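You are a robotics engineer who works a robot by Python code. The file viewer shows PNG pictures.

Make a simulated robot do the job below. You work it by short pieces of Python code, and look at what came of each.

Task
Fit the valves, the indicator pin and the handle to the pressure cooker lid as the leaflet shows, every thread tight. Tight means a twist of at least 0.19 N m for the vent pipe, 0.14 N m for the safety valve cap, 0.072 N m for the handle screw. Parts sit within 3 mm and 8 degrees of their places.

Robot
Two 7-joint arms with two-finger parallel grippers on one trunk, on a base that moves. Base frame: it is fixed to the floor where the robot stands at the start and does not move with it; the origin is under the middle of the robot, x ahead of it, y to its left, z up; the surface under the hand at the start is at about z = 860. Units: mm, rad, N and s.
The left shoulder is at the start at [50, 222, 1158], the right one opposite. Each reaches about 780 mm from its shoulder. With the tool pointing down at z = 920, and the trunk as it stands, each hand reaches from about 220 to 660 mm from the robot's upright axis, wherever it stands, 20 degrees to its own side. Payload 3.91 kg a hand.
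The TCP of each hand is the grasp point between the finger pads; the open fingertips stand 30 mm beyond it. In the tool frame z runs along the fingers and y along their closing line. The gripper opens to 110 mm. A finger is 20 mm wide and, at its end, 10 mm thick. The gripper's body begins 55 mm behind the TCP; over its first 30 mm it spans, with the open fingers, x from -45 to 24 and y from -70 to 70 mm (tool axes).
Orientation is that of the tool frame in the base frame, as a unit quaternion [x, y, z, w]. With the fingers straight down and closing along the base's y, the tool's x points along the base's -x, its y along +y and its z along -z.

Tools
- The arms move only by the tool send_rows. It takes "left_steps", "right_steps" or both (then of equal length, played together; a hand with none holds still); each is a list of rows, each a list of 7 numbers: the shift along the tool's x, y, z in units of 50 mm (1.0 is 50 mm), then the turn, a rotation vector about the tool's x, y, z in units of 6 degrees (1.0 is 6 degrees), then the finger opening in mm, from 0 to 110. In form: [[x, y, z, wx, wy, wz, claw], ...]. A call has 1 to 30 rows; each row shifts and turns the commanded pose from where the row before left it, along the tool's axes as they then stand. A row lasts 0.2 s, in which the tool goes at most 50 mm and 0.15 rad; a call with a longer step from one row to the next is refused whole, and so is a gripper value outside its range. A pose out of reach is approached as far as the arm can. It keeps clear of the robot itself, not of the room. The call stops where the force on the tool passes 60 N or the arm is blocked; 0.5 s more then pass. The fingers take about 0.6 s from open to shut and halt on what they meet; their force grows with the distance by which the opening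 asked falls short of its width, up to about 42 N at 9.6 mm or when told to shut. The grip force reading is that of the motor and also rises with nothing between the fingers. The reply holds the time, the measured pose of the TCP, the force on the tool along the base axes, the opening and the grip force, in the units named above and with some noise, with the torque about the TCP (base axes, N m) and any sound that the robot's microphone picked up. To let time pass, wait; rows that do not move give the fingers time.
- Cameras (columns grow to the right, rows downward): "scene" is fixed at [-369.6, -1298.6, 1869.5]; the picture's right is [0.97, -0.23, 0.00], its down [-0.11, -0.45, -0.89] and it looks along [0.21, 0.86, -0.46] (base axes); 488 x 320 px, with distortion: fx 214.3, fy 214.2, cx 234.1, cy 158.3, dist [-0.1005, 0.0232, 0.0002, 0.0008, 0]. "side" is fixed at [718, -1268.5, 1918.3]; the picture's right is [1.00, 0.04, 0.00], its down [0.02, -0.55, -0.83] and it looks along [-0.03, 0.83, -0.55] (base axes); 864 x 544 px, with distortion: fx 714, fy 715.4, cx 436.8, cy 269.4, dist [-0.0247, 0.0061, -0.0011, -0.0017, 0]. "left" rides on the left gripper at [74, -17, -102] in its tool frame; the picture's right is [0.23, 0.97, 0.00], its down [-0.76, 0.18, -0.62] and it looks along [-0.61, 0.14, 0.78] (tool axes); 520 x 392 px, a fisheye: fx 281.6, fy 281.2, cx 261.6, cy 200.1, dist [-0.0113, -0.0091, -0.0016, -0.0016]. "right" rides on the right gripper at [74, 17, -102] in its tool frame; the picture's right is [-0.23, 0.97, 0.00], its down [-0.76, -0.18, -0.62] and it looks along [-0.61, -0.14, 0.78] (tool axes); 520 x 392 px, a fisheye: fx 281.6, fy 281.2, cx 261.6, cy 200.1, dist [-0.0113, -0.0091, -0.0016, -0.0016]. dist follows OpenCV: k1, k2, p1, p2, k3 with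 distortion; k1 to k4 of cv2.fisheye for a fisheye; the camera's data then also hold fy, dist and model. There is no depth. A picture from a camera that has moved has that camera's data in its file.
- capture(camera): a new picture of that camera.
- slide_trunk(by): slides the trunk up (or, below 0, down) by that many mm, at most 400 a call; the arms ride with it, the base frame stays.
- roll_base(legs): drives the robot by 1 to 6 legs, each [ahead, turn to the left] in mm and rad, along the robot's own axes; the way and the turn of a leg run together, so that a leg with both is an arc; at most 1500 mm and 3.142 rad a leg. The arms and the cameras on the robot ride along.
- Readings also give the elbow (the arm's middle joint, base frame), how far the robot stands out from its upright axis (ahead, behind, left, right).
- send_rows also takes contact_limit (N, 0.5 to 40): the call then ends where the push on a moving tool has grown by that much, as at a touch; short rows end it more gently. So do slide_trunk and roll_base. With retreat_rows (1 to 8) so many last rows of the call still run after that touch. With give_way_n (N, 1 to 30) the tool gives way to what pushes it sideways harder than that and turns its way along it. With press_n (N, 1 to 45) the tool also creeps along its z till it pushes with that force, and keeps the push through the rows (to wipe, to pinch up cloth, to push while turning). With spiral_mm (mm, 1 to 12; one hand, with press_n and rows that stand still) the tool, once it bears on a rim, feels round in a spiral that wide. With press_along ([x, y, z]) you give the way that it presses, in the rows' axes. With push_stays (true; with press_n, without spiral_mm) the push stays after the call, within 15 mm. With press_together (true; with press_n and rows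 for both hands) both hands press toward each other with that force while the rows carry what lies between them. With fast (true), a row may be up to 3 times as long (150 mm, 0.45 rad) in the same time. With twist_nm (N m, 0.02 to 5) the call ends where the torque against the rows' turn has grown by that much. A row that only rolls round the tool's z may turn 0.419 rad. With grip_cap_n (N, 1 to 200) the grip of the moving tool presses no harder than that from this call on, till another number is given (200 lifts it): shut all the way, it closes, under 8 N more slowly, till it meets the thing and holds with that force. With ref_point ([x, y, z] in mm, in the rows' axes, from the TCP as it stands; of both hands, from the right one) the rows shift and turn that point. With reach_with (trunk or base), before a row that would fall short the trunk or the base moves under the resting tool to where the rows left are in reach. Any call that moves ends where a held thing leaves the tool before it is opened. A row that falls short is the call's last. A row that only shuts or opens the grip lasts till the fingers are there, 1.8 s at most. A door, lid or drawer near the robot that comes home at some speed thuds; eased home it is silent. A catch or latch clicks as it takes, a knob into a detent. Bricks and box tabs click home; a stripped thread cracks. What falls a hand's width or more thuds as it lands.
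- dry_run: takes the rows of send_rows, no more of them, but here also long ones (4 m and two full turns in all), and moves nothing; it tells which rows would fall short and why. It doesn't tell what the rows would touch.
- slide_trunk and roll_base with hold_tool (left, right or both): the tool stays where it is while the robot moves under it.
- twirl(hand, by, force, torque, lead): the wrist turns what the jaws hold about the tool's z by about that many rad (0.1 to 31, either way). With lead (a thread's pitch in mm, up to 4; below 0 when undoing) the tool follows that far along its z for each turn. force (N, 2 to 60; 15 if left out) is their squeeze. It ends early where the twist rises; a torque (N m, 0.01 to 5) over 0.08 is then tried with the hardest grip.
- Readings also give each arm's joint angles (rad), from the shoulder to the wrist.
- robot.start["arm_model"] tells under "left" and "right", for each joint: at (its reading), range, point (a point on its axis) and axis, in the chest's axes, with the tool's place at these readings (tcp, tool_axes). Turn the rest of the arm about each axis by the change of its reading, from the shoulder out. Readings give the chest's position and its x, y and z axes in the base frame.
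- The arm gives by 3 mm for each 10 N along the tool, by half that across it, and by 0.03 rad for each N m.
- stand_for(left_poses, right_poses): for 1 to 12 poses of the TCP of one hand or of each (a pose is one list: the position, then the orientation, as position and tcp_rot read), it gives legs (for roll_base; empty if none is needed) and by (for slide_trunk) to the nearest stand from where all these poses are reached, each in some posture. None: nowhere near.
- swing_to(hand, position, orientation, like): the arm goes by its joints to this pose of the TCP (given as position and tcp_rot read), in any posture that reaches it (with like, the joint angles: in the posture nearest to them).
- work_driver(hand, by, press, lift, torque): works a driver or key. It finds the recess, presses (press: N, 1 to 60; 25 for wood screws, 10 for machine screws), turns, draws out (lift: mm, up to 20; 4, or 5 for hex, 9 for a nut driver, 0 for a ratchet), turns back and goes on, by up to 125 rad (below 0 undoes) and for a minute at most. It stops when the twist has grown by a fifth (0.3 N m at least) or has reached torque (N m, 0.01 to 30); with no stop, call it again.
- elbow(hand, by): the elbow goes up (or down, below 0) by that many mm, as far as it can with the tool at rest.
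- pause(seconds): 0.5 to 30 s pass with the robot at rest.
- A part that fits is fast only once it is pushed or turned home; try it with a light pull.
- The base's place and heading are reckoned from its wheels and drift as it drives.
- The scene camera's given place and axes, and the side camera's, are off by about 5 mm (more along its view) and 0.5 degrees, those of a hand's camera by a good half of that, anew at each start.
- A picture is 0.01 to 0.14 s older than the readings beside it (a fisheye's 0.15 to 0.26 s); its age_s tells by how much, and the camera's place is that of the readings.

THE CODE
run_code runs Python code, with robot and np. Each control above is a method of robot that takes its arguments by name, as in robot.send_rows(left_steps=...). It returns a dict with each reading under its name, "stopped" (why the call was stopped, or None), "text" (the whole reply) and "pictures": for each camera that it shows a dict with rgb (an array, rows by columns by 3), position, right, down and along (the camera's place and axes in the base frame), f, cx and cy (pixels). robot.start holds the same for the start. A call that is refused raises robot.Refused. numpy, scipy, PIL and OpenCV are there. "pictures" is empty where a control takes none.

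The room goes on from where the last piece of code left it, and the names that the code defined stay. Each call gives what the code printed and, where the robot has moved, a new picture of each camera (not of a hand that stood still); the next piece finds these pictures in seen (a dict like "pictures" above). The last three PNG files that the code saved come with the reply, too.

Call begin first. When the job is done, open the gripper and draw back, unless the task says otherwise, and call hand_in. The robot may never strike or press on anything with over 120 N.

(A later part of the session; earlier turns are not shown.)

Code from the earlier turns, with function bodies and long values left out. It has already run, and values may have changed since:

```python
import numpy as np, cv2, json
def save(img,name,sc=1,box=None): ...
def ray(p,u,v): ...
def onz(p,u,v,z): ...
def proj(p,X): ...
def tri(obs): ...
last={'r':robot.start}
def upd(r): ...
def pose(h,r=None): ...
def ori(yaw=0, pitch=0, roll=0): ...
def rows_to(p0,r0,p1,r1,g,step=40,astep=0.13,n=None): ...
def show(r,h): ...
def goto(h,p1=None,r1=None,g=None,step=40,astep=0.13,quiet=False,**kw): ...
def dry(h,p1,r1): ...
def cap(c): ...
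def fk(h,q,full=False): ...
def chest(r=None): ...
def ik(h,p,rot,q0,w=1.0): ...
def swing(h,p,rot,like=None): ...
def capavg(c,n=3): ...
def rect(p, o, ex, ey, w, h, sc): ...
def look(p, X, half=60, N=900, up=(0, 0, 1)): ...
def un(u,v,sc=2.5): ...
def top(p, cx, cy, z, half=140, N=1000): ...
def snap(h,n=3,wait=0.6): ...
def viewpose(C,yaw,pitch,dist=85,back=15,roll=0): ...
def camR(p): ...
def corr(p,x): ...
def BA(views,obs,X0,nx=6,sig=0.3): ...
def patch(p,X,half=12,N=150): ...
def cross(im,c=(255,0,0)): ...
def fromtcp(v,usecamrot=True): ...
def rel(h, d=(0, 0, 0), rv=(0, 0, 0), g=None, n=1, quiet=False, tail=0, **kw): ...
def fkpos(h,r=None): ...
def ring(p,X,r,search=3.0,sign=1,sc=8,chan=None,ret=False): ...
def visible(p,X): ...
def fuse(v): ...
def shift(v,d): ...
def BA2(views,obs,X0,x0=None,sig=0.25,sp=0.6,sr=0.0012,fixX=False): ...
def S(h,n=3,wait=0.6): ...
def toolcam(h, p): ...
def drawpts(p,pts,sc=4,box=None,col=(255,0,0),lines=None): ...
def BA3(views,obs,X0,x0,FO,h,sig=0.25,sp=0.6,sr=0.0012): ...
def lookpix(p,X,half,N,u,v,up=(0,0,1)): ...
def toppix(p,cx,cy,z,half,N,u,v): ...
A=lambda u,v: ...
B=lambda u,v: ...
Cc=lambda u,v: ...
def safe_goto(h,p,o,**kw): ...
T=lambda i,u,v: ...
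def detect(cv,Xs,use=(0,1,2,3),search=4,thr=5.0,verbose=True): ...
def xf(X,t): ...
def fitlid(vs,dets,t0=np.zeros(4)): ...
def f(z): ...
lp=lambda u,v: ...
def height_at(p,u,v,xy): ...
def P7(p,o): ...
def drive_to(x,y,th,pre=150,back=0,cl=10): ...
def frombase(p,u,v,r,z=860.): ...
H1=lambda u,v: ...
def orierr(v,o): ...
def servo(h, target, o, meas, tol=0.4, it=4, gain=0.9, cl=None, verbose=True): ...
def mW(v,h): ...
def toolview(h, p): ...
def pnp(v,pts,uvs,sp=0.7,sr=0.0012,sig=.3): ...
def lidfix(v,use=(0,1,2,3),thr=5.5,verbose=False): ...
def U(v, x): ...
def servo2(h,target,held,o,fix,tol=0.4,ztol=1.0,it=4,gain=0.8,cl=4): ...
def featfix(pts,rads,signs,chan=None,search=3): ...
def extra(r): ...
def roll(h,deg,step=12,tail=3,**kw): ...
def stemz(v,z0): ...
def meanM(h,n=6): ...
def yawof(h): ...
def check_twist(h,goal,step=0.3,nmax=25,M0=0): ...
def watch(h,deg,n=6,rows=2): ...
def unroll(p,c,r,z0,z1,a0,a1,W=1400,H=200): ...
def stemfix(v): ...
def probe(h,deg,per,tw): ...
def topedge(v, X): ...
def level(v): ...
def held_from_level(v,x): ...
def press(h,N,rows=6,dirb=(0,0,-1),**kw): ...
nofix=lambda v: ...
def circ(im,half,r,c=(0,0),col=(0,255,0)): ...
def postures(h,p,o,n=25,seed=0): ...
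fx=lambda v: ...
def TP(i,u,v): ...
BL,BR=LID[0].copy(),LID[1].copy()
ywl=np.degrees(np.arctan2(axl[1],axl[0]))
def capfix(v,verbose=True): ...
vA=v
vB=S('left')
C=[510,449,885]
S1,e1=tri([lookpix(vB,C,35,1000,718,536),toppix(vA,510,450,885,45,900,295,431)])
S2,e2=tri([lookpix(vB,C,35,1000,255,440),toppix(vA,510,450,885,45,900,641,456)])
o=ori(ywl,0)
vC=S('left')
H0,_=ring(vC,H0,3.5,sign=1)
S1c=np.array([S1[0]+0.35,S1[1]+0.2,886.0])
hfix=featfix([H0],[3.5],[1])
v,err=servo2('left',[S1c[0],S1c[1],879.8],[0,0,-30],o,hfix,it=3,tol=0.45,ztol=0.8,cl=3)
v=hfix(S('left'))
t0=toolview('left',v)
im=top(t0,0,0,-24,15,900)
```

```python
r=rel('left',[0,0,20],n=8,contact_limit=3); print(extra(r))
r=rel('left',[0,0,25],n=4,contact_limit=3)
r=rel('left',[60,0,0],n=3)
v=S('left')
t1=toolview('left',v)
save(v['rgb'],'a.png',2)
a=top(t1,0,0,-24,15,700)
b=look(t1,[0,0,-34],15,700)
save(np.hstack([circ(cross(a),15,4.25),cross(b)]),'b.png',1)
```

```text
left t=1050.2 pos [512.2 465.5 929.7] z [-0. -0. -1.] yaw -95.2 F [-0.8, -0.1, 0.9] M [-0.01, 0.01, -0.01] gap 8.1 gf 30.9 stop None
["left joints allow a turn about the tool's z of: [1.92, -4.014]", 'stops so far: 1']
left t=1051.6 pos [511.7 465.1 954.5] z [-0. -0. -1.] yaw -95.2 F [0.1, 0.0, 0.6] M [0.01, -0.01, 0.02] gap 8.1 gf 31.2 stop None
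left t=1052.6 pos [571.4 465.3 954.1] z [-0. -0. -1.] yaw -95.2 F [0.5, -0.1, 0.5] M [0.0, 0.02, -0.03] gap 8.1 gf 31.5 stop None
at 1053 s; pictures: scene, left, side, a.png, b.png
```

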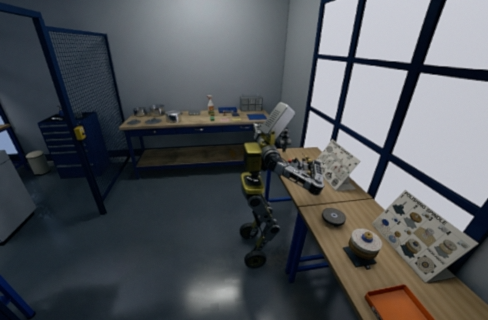

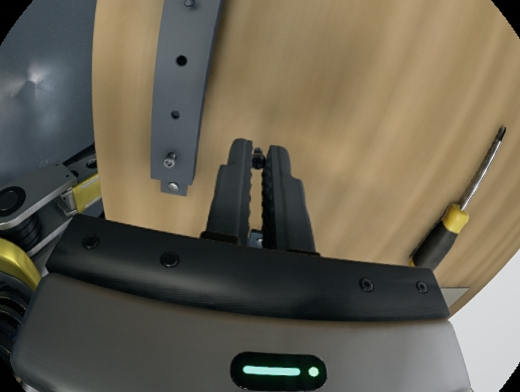

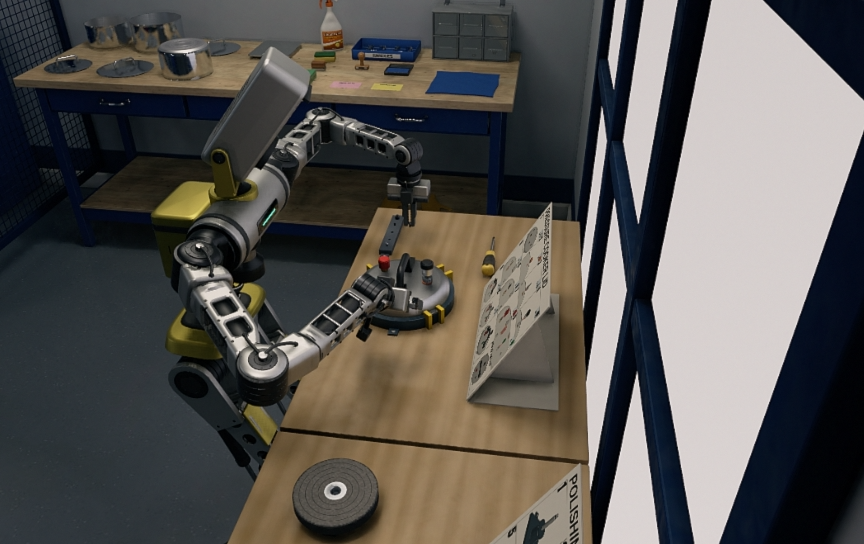

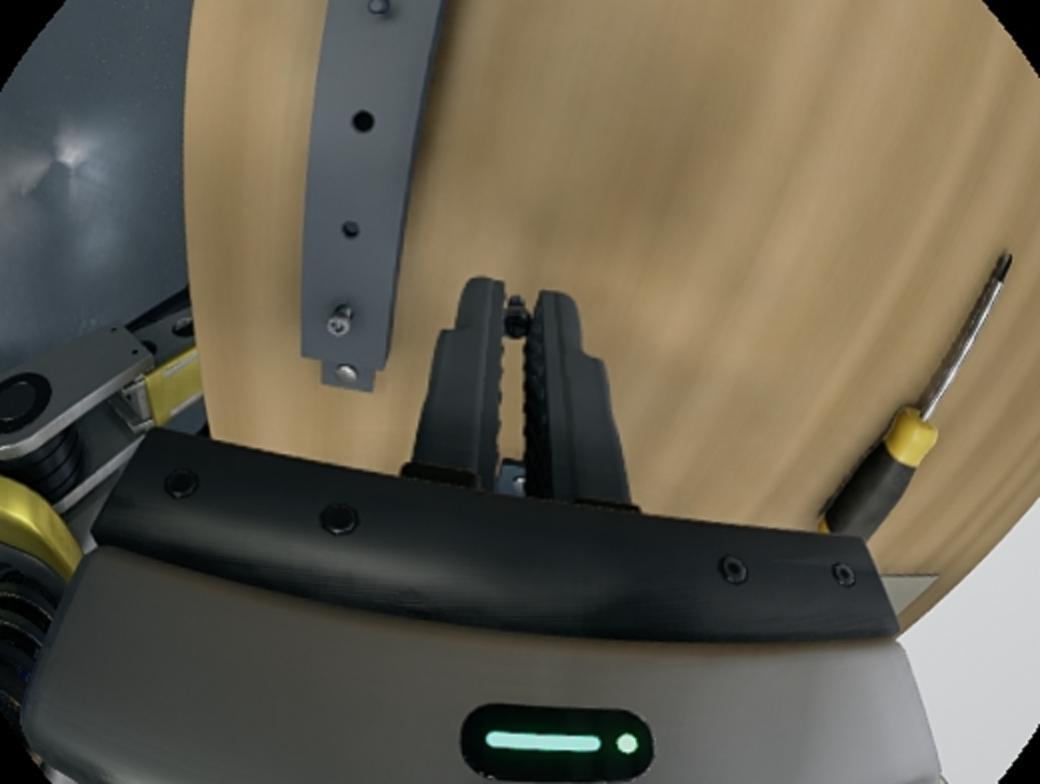

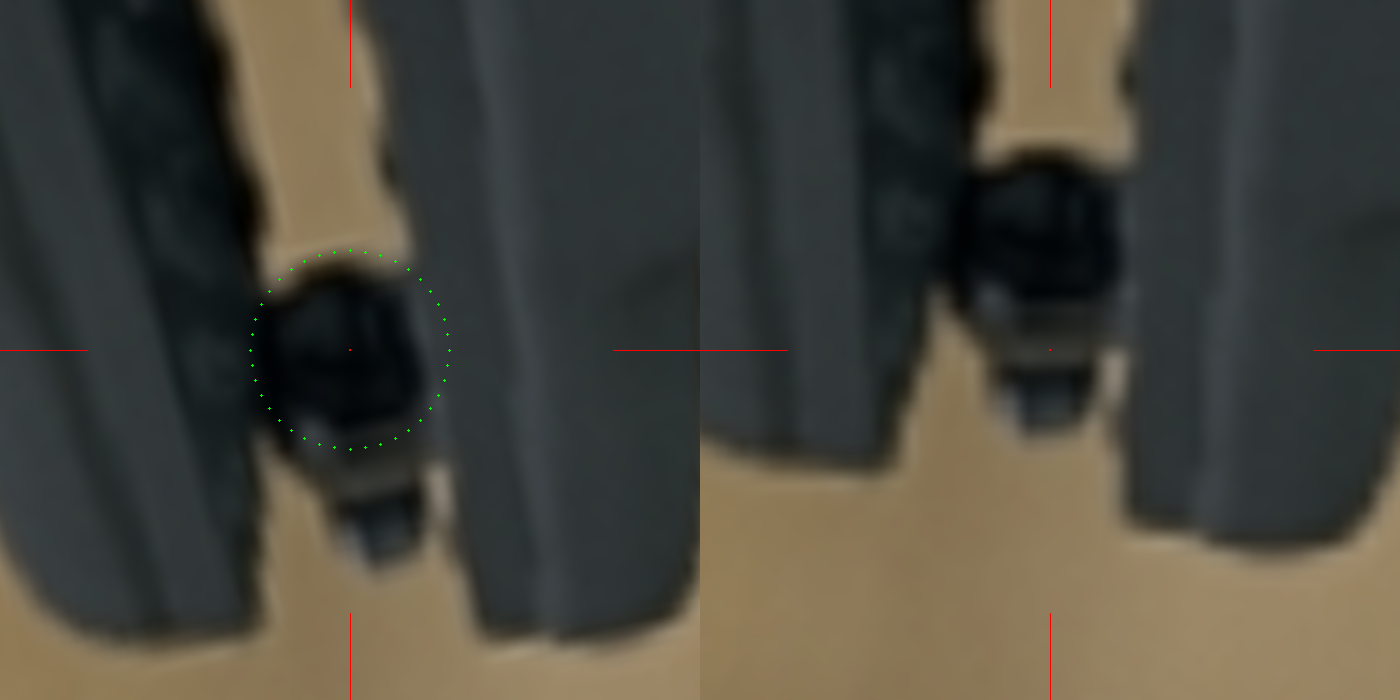

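```python
rel('right',[0,-10,65],n=3)
safe_goto('left',np.array([571,440,1070.]),ori(-95,0))
safe_goto('left',np.array([575,250,1070.]),ori(-150,0))
safe_goto('left',np.array([575,125,1060.]),ori(-185,0),contact_limit=4)
vr=S('right'); v=S('left')
save(vr['rgb'],'a.png',2)
Xs=v['T']+U(v,[0,0,-33])
save(cross(look(vr,Xs,20,900)),'b.png',1)
print(vr['position'],Xs)
```

```text
right t=1054.1 pos [ 570.3   15.8 1046.8] z [ 0.14  0.75 -0.64] yaw 80.0 F [-0.2, 0.3, -0.2] M [0.0, 0.01, -0.01] gap 110.0 gf 0.1 stop None
left t=1055.6 pos [ 573.4  439.6 1068. ] z [ 0. -0. -1.] yaw -94.9 F [0.6, 0.7, 0.7] M [-0.02, -0.01, 0.01] gap 8.1 gf 31.5 stop None
left t=1057.7 pos [ 573.4  249.6 1073.4] z [-0. -0. -1.] yaw -149.7 F [0.1, 0.1, -0.5] M [0.01, -0.03, 0.02] gap 8.1 gf 31.3 stop None
left t=1063.7 pos [ 574.6  123.9 1060.4] z [ 0.    0.01 -1.  ] yaw 175.0 F [0.7, 0.3, -0.1] M [0.01, -0.02, -0.02] gap 8.1 gf 30.7 stop None
[ 536.69 -103.76 1055.65] [ 574.44  124.2  1027.58]
at 1065 s; pictures: scene, right, left, side, a.png, b.png
```

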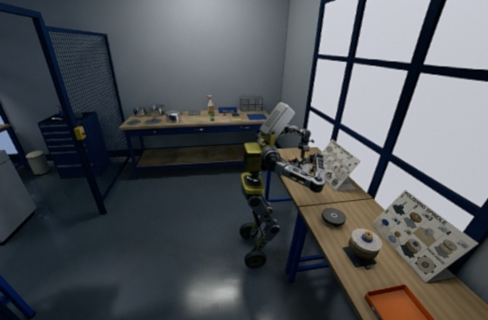

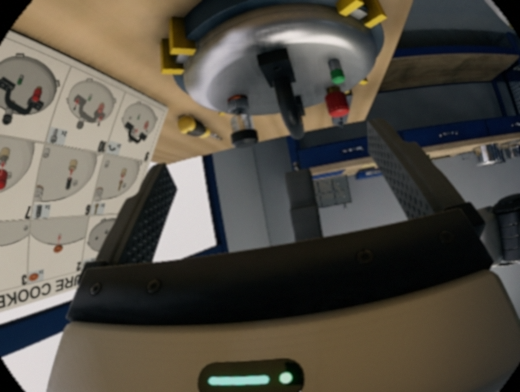

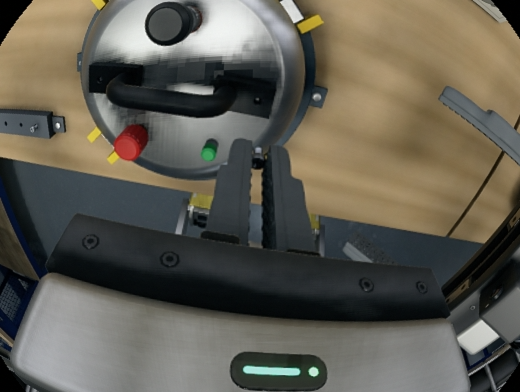

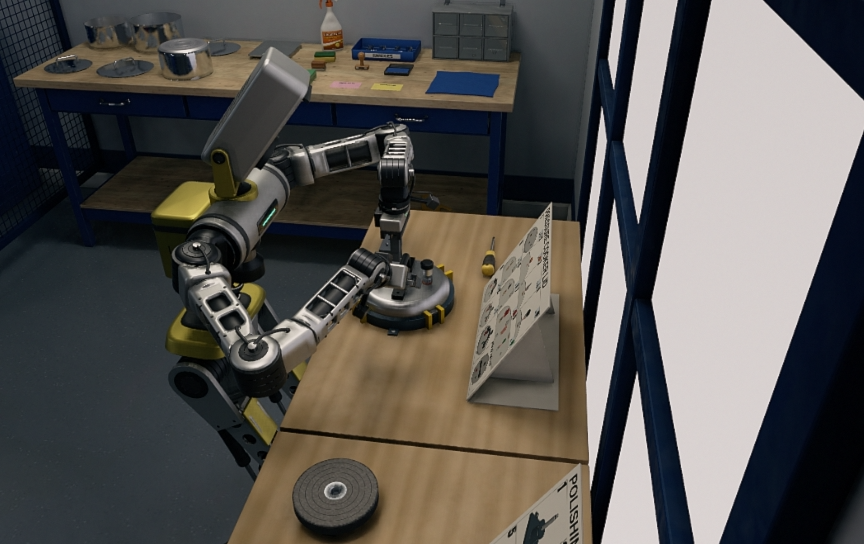

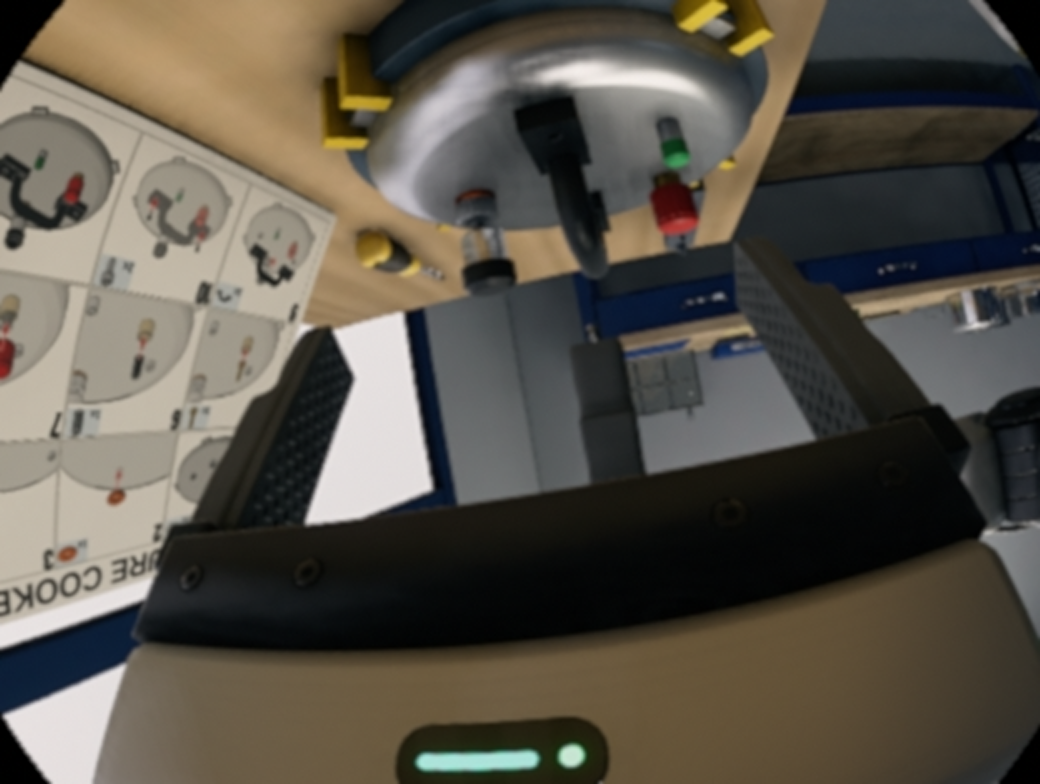

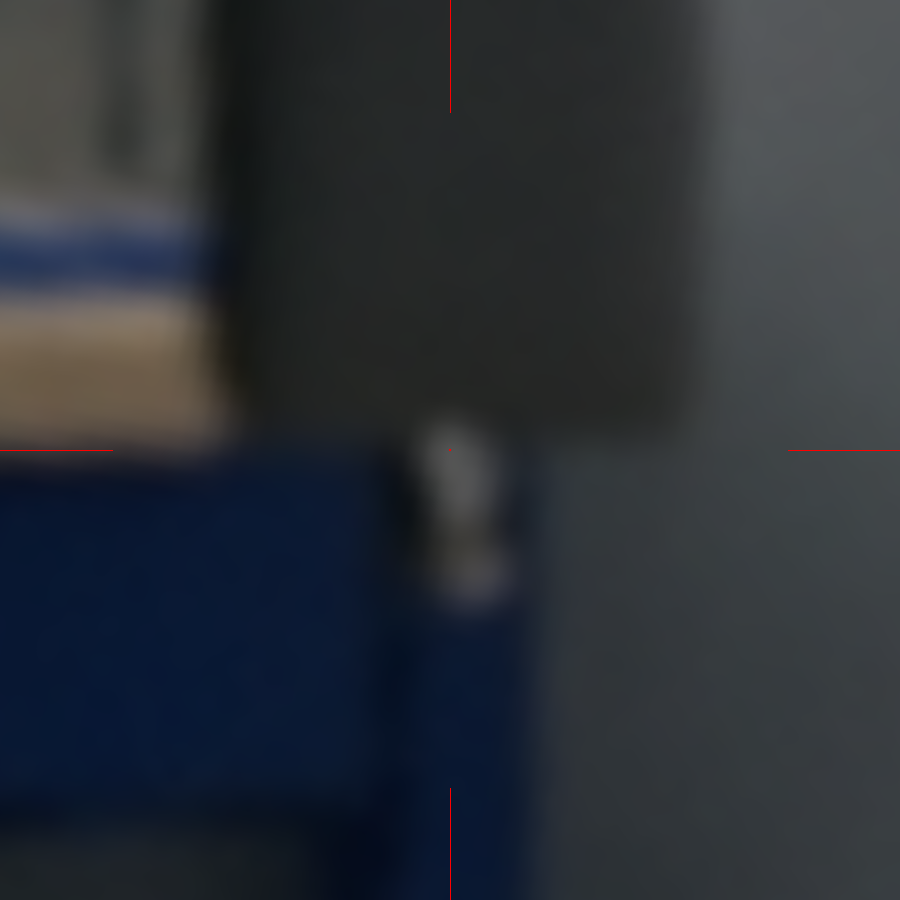

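```python
rel('left',[30,-15,5],n=3,contact_limit=4)
vr=S('right',5); v=S('left')
Xs=v['T']+U(v,[0,0,-33])
im=look(vr,Xs,20,900).astype(float)
im=np.clip((im-im.min())/(np.percentile(im,99.5)-im.min())*255,0,255).astype(np.uint8)
save(cross(im),'b.png',1)
t2=toolview('left',v)
b=look(t2,[0,0,-34],15,700)
save(cross(b),'a.png',1)
```

```text
left t=1066.8 pos [ 605.7  110.7 1064.1] z [-0.    0.01 -1.  ] yaw 175.0 F [-0.1, -0.1, -0.2] M [-0.04, 0.04, 0.02] gap 8.1 gf 31.5 stop None
at 1068 s; pictures: scene, left, side, b.png, a.png
```

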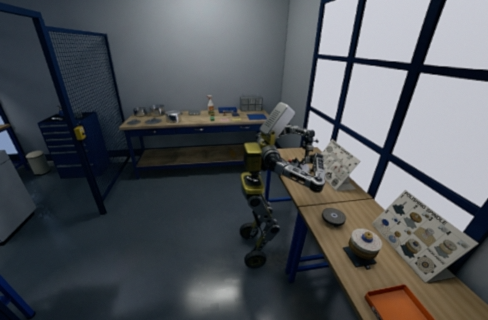

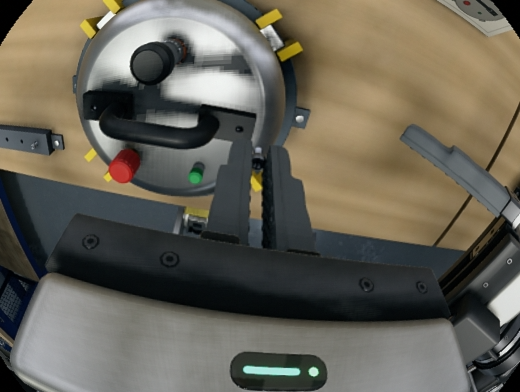

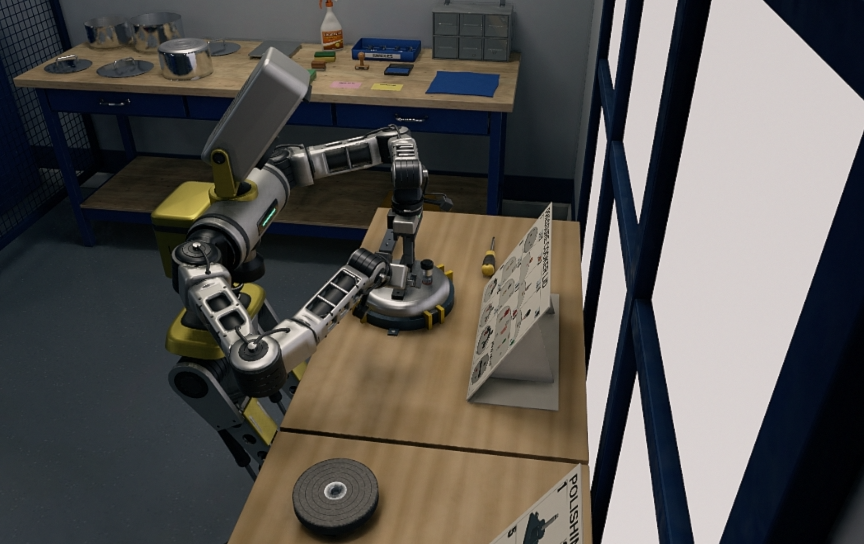

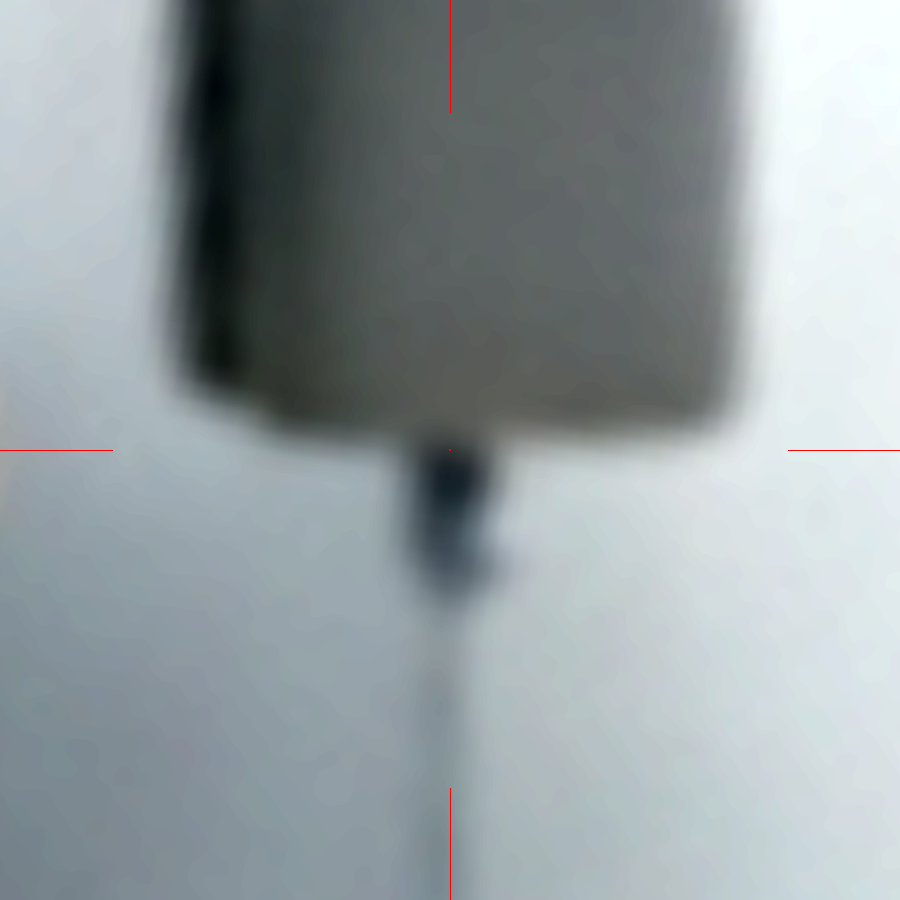

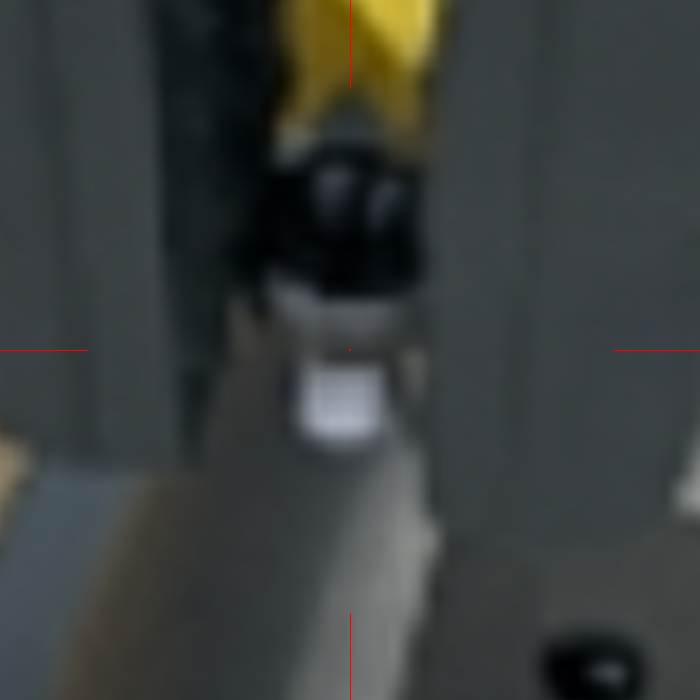

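```python
o=ori(ywl,0)
safe_goto('left',np.array([590,262,1065.]),ori(-130,0))
safe_goto('left',np.array([BL[0],BL[1]+4,1040.]),o)
safe_goto('left',np.array([BL[0],BL[1]+2,992.]),o,contact_limit=3)
heldS=[0,0.3,-39]
v,err=servo2('left',[BL[0],BL[1]+0.2,945],heldS,o,capfix,it=3,tol=0.45,ztol=1.5,cl=3)
save(v['rgb'],'a.png',2)
im=top(v,BL[0],BL[1],933.5,20,800)
save(circ(cross(im),20,3.25),'b.png',1)
```

```text
left t=1070.0 pos [ 589.4  261.3 1063.1] z [ 0.01 -0.   -1.  ] yaw -130.0 F [0.1, 0.7, 0.2] M [-0.02, -0.01, -0.02] gap 8.1 gf 30.7 stop None
left t=1071.5 pos [ 586.1  276.9 1039.2] z [-0. -0. -1.] yaw -95.1 F [0.7, 0.0, 0.3] M [-0.01, 0.02, 0.01] gap 8.1 gf 31.6 stop None
left t=1073.9 pos [588.3 274.  993.9] z [-0.01  0.   -1.  ] yaw -95.1 F [-0.5, 1.4, -0.9] M [0.01, 0.03, 0.03] gap 8.1 gf 31.4 stop None
   fix [ 0.18  0.42 -0.39] sc [np.float64(6.6), np.float64(0.5)] res 0.05
  err [-1.43 -1.61 -9.6 ] ori [ 0.   -0.19  0.17] F [0.22, -0.01, 0.06]
   fix [-0.46 -0.29  0.41] sc [np.float64(6.9), np.float64(0.4)] res 0.05
  err [ 0.66  0.54 -0.4 ] ori [ 0.05 -0.2   0.19] F [-0.17, 0.1, -0.14]
   fix [-0.19  0.3  -0.17] sc [np.float64(6.8), np.float64(0.6)] res 0.03
  err [ 0.4  -0.18 -0.32] ori [ 0.01 -0.23  0.11] F [0.09, -0.05, -0.01]
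at 1077 s; pictures: scene, left, side, a.png, b.png
```

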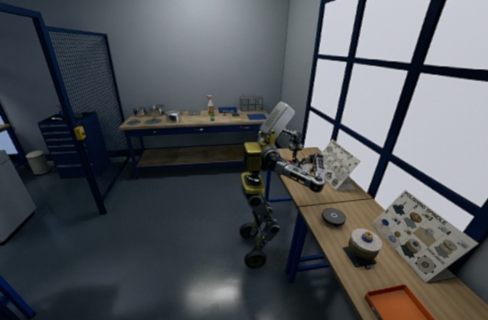

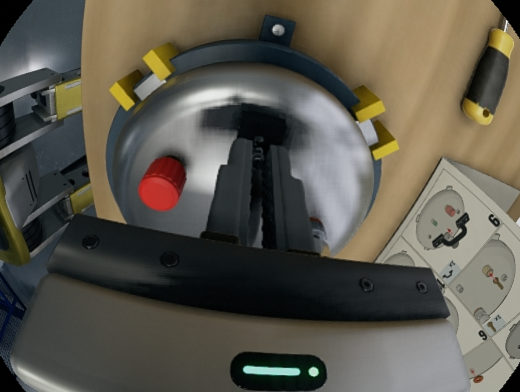

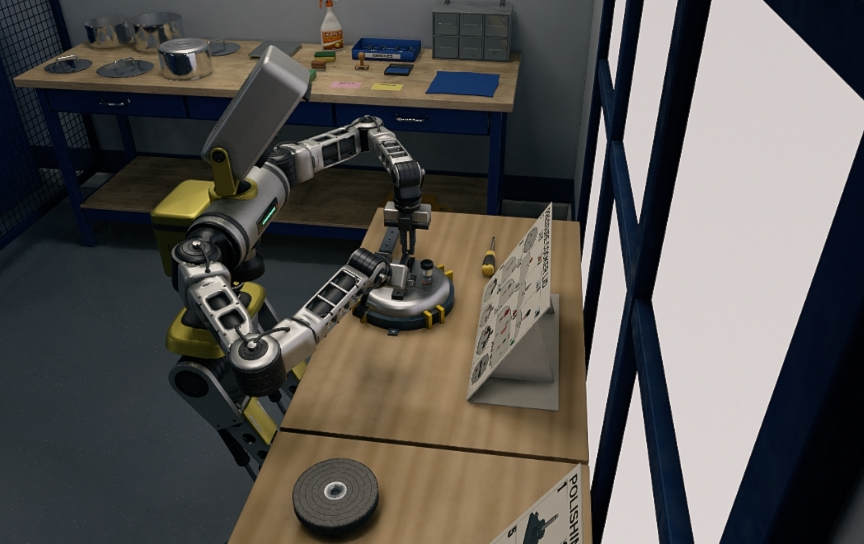

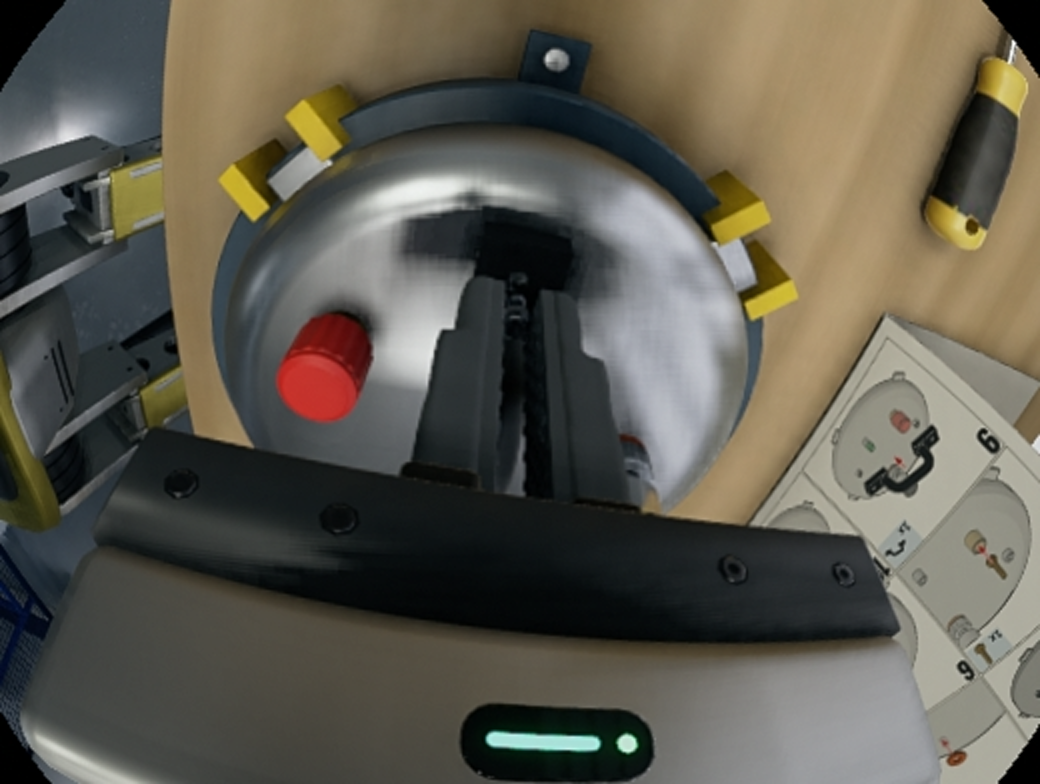

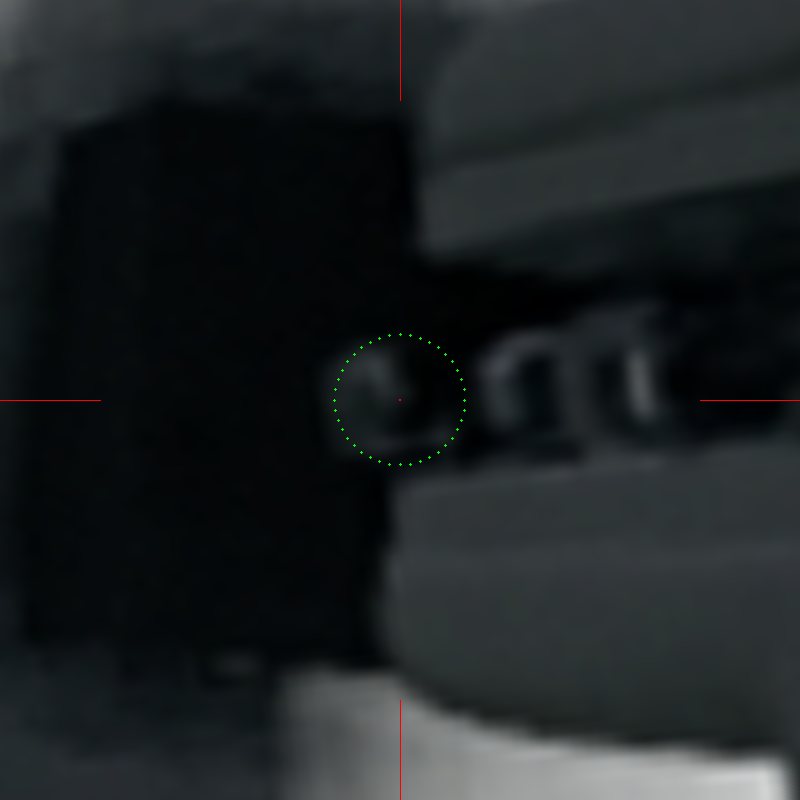

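```python
rel('left',[0.2,0,-7],n=4,contact_limit=3)
v,err=servo2('left',[BL[0]-0.1,BL[1]+0.4,937],heldS,o,capfix,it=4,tol=0.4,ztol=1.5,cl=3)
a=np.clip(top(v,BL[0],BL[1],933,15,700).astype(float)*3,0,255).astype(np.uint8)
r=rel('left',[0,0,-12],n=12,contact_limit=2.5)
v=capfix(S('left')); print('tip',v['T']+U(v,heldS),last['r']['left_mean force'],extra(r))
b=np.clip(top(v,BL[0],BL[1],933,15,700).astype(float)*3,0,255).astype(np.uint8)
save(np.hstack([circ(cross(a),15,3.25),circ(cross(b),15,3.25)]),'b.png',1)
```

```text
left t=1078.3 pos [587.3 274.1 975.7] z [-0.  0. -1.] yaw -95.1 F [-0.5, 0.5, 0.2] M [0.04, 0.0, 0.04] gap 8.1 gf 31.3 stop None
   fix [-0.51 -0.3   0.47] sc [np.float64(7.0), np.float64(0.3)] res 0.05
  err [ 0.15 -0.7  -1.2 ] ori [ 0.   -0.24  0.11] F [0.29, 0.12, 0.38]
   fix [ 0.12 -0.33  0.23] sc [np.float64(6.9), np.float64(0.2)] res 0.03
  err [-0.15  0.95 -0.47] ori [ 0.08 -0.2   0.25] F [0.2, 0.01, 0.03]
   fix [-0.43 -0.64  0.78] sc [np.float64(7.1), np.float64(0.2)] res 0.07
  err [-0.36 -0.32 -1.59] ori [-0.01 -0.26 -0.37] F [0.12, 0.0, 0.16]
   fix [-0.75  0.07  0.19] sc [np.float64(7.0), np.float64(0.4)] res 0.06
  err [ 0.21 -0.88 -0.99] ori [0.18 0.37 0.14] F [-0.32, 0.41, 0.12]
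   fix [-0.3   0.03  0.08] sc [np.float64(6.9), np.float64(0.1)] res 0.03
  err [ 0.42 -0.72 -0.86] ori [ 0.03 -0.15  0.11] F [-0.08, 0.02, 0.04]
left t=1086.9 pos [585.3 271.9 964.5] z [-0.  0. -1.] yaw -95.1 F [0.2, 1.1, 0.0] M [-0.04, -0.02, 0.02] gap 8.1 gf 31.5 stop stopped in row 12 (left hand): the force on the tool changed by as much as was asked; the commanded pose now lies on the row's line, as far along as the tool got
   fix [ 1.04 -0.06 -0.3 ] sc [np.float64(6.6), np.float64(0.8)] res 0.07
tip [585.95 271.96 925.48] [0.19, 0.18, -0.27] ["left joints allow a turn about the tool's z of: [2.443, -3.491]", 'stops so far: 1', "stopped in row 12 (left hand): the force on the tool changed by as much as was asked; the commanded pose now lies on the row's line, as far along as the tool got"]
at 1087 s; pictures: scene, left, side, b.png
```

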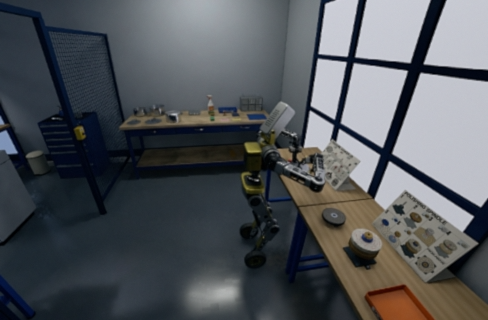

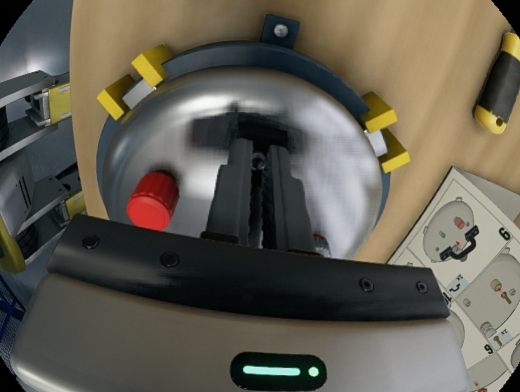

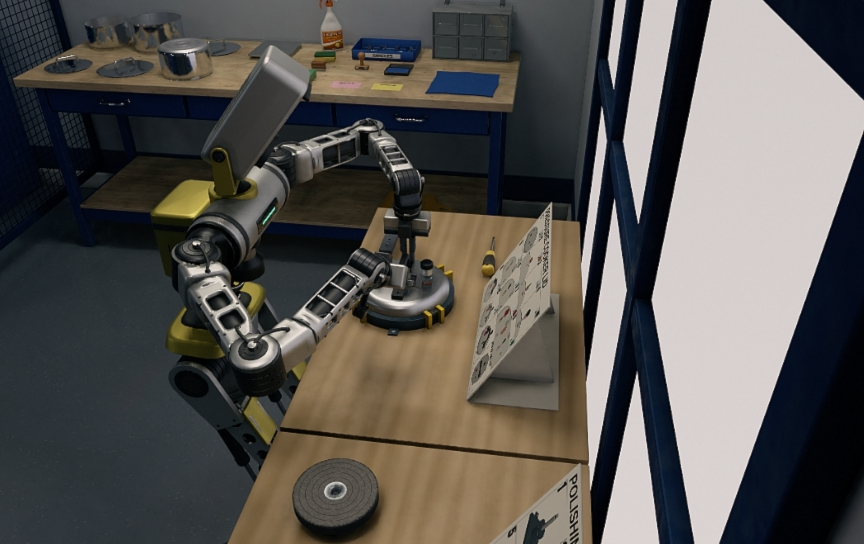

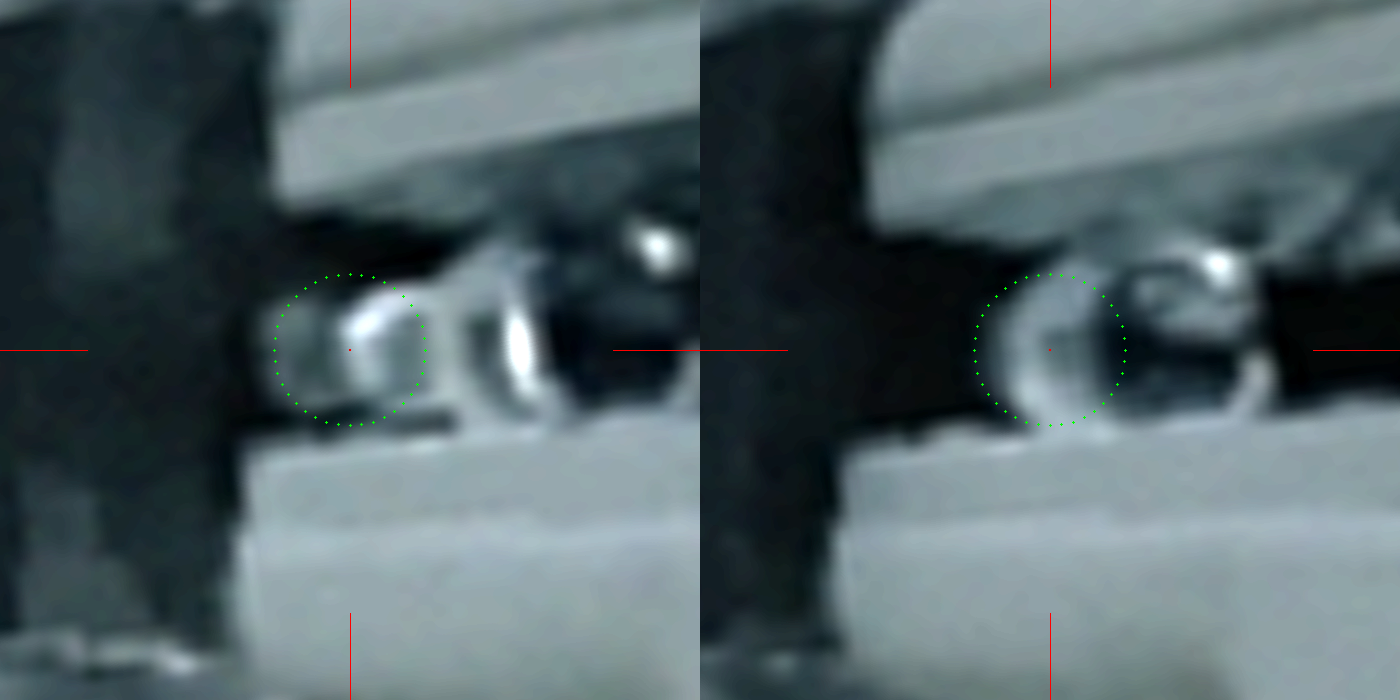

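```python
r=press('left',3,6)
v=capfix(S('left')); print('tip',v['T']+U(v,heldS),last['r']['left_mean force'])
r=roll('left',-25,step=8,press_n=3)
r=roll('left',55,step=8,press_n=3)
v=capfix(S('left')); print('tip',v['T']+U(v,heldS),last['r']['left_mean force'])
save(v['rgb'],'a.png',2)
b=np.clip(look(v,[BL[0],BL[1],936],20,800).astype(float)*2.5,0,255).astype(np.uint8)
save(cross(b),'b.png',1)
```

```text
left t=1088.8 pos [585.4 271.7 964.2] z [-0.  0. -1.] yaw -95.1 F [0.2, 1.0, 2.7] M [0.0, 0.0, 0.02] gap 8.1 gf 31.5 stop None
   meanF [-0.4, 0.41, 2.42] []
   fix [ 1.07 -0.09 -0.27] sc [np.float64(6.4), np.float64(0.6)] res 0.07
tip [586.04 271.85 925.11] [-0.24, 0.27, 2.69]
left t=1091.0 pos [585.2 272.1 964.2] z [ 0. -0. -1.] yaw -69.9 F [0.2, 0.2, 2.7] M [-0.03, 0.0, -0.02] gap 8.1 gf 31.4 stop None
   meanF [-0.03, 0.44, 2.9] ["left joints allow a turn about the tool's z of: [2.967, -2.967]", 'stops so far: 1']
left t=1093.2 pos [585.4 271.7 964.2] z [ 0.  0. -1.] yaw -125.1 F [-0.3, 0.7, 2.5] M [-0.01, 0.01, 0.03] gap 8.1 gf 31.3 stop None
   meanF [-0.56, 0.65, 3.02] ["left joints allow a turn about the tool's z of: [1.92, -4.014]", 'stops so far: 1']
no feats [np.float64(1.2), np.float64(0.3)]
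tip [585.67 271.93 925.34] [-0.57, 0.52, 3.35]
at 1094 s; pictures: scene, left, side, a.png, b.png
```

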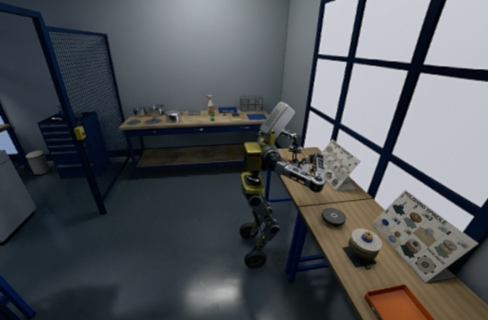

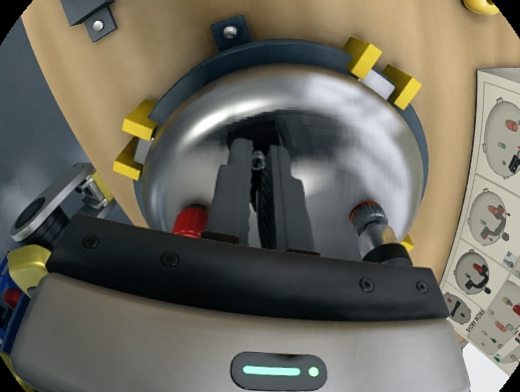

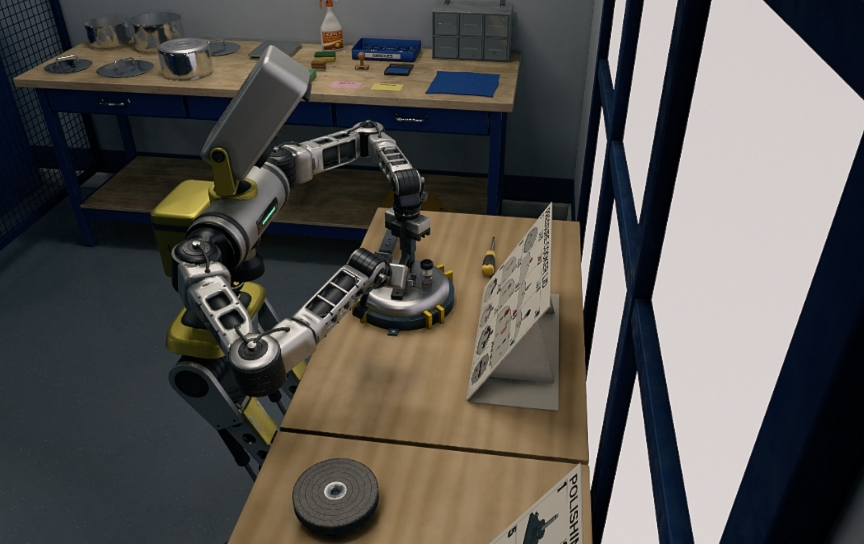

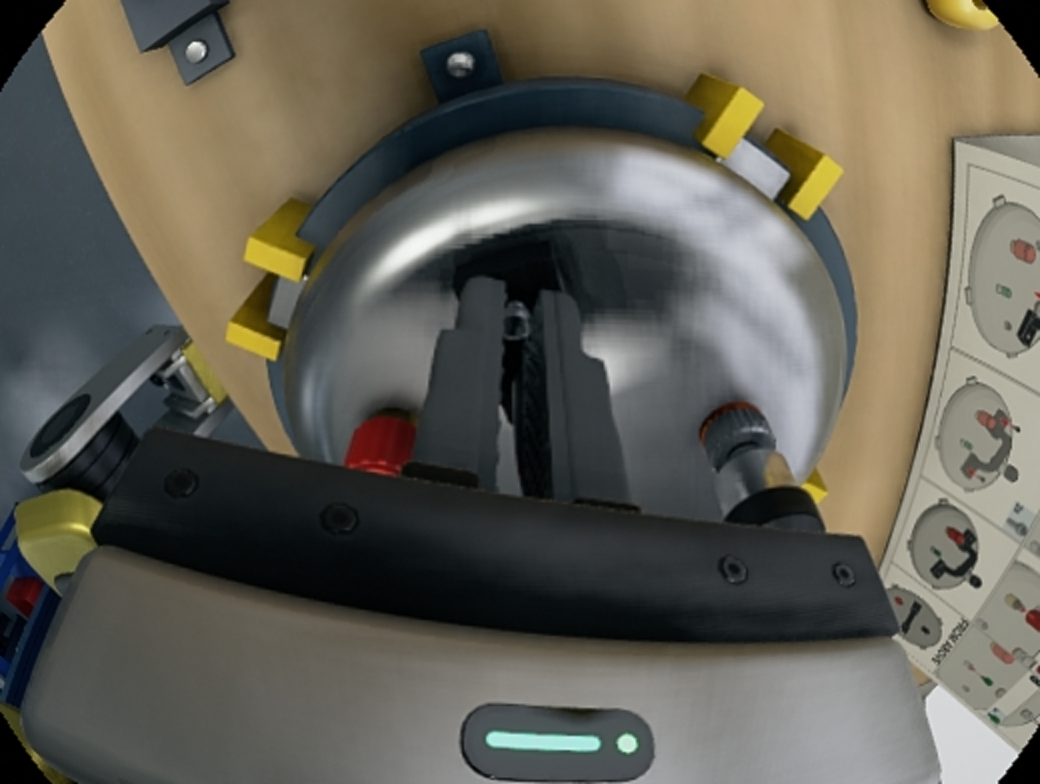

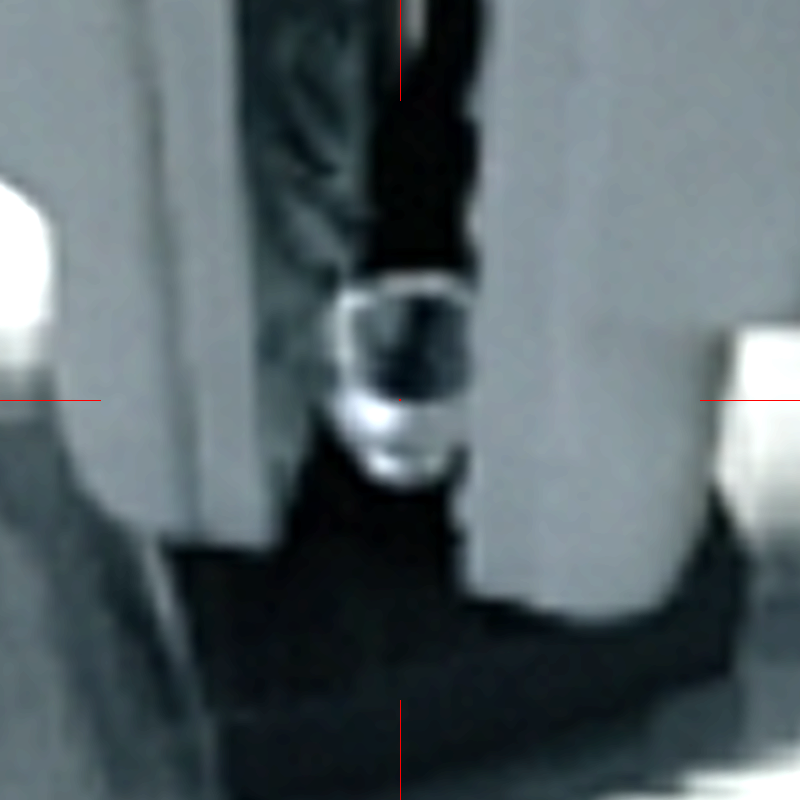

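```python
rel('left',[0,0,0.7],g=16,tail=4)
rel('left',[0,0,3],n=2)
r=roll('left',-30,step=8,contact_limit=3)
rel('left',g=24,tail=2)
v=capfix(S('left')); print('tips',v['T']+U(v,[0,0,-30]),last['r']['left_mean force'])
save(v['rgb'],'a.png',2)
b=np.clip(look(v,[BL[0],BL[1],936],15,700).astype(float)*2.5,0,255).astype(np.uint8)
a=np.clip(top(v,BL[0],BL[1],940,15,700).astype(float)*2.5,0,255).astype(np.uint8)
save(np.hstack([circ(cross(a),15,4.25),cross(b)]),'b.png',1)
```

```text
left t=1095.2 pos [585.4 271.7 964.2] z [ 0.  0. -1.] yaw -125.1 F [0.5, -0.5, -0.6] M [-0.01, 0.02, 0.01] gap 16.1 gf 0.0 stop None
left t=1096.0 pos [585.8 271.2 964.9] z [ 0.  0. -1.] yaw -125.1 F [-0.1, 0.1, 0.4] M [-0.02, 0.05, 0.02] gap 16.1 gf 0.1 stop None
left t=1097.6 pos [584.7 272.4 965.7] z [ 0.  0. -1.] yaw -94.9 F [0.5, 0.3, 0.8] M [0.01, 0.0, -0.02] gap 16.1 gf 0.1 stop None
   meanF [0.31, -0.06, -0.09] ["left joints allow a turn about the tool's z of: [2.443, -3.491]", 'stops so far: 1']
left t=1098.6 pos [584.7 272.4 965.7] z [ 0.  0. -1.] yaw -94.9 F [0.4, -0.5, 0.2] M [0.01, 0.0, 0.03] gap 23.8 gf 0.1 stop None
   fix [ 0.27 -0.31  0.17] sc [np.float64(6.9), np.float64(0.9)] res 0.03
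tips [584.6  272.24 936.56] [-0.03, 0.18, 0.1]
at 1099 s; pictures: scene, left, side, a.png, b.png
```

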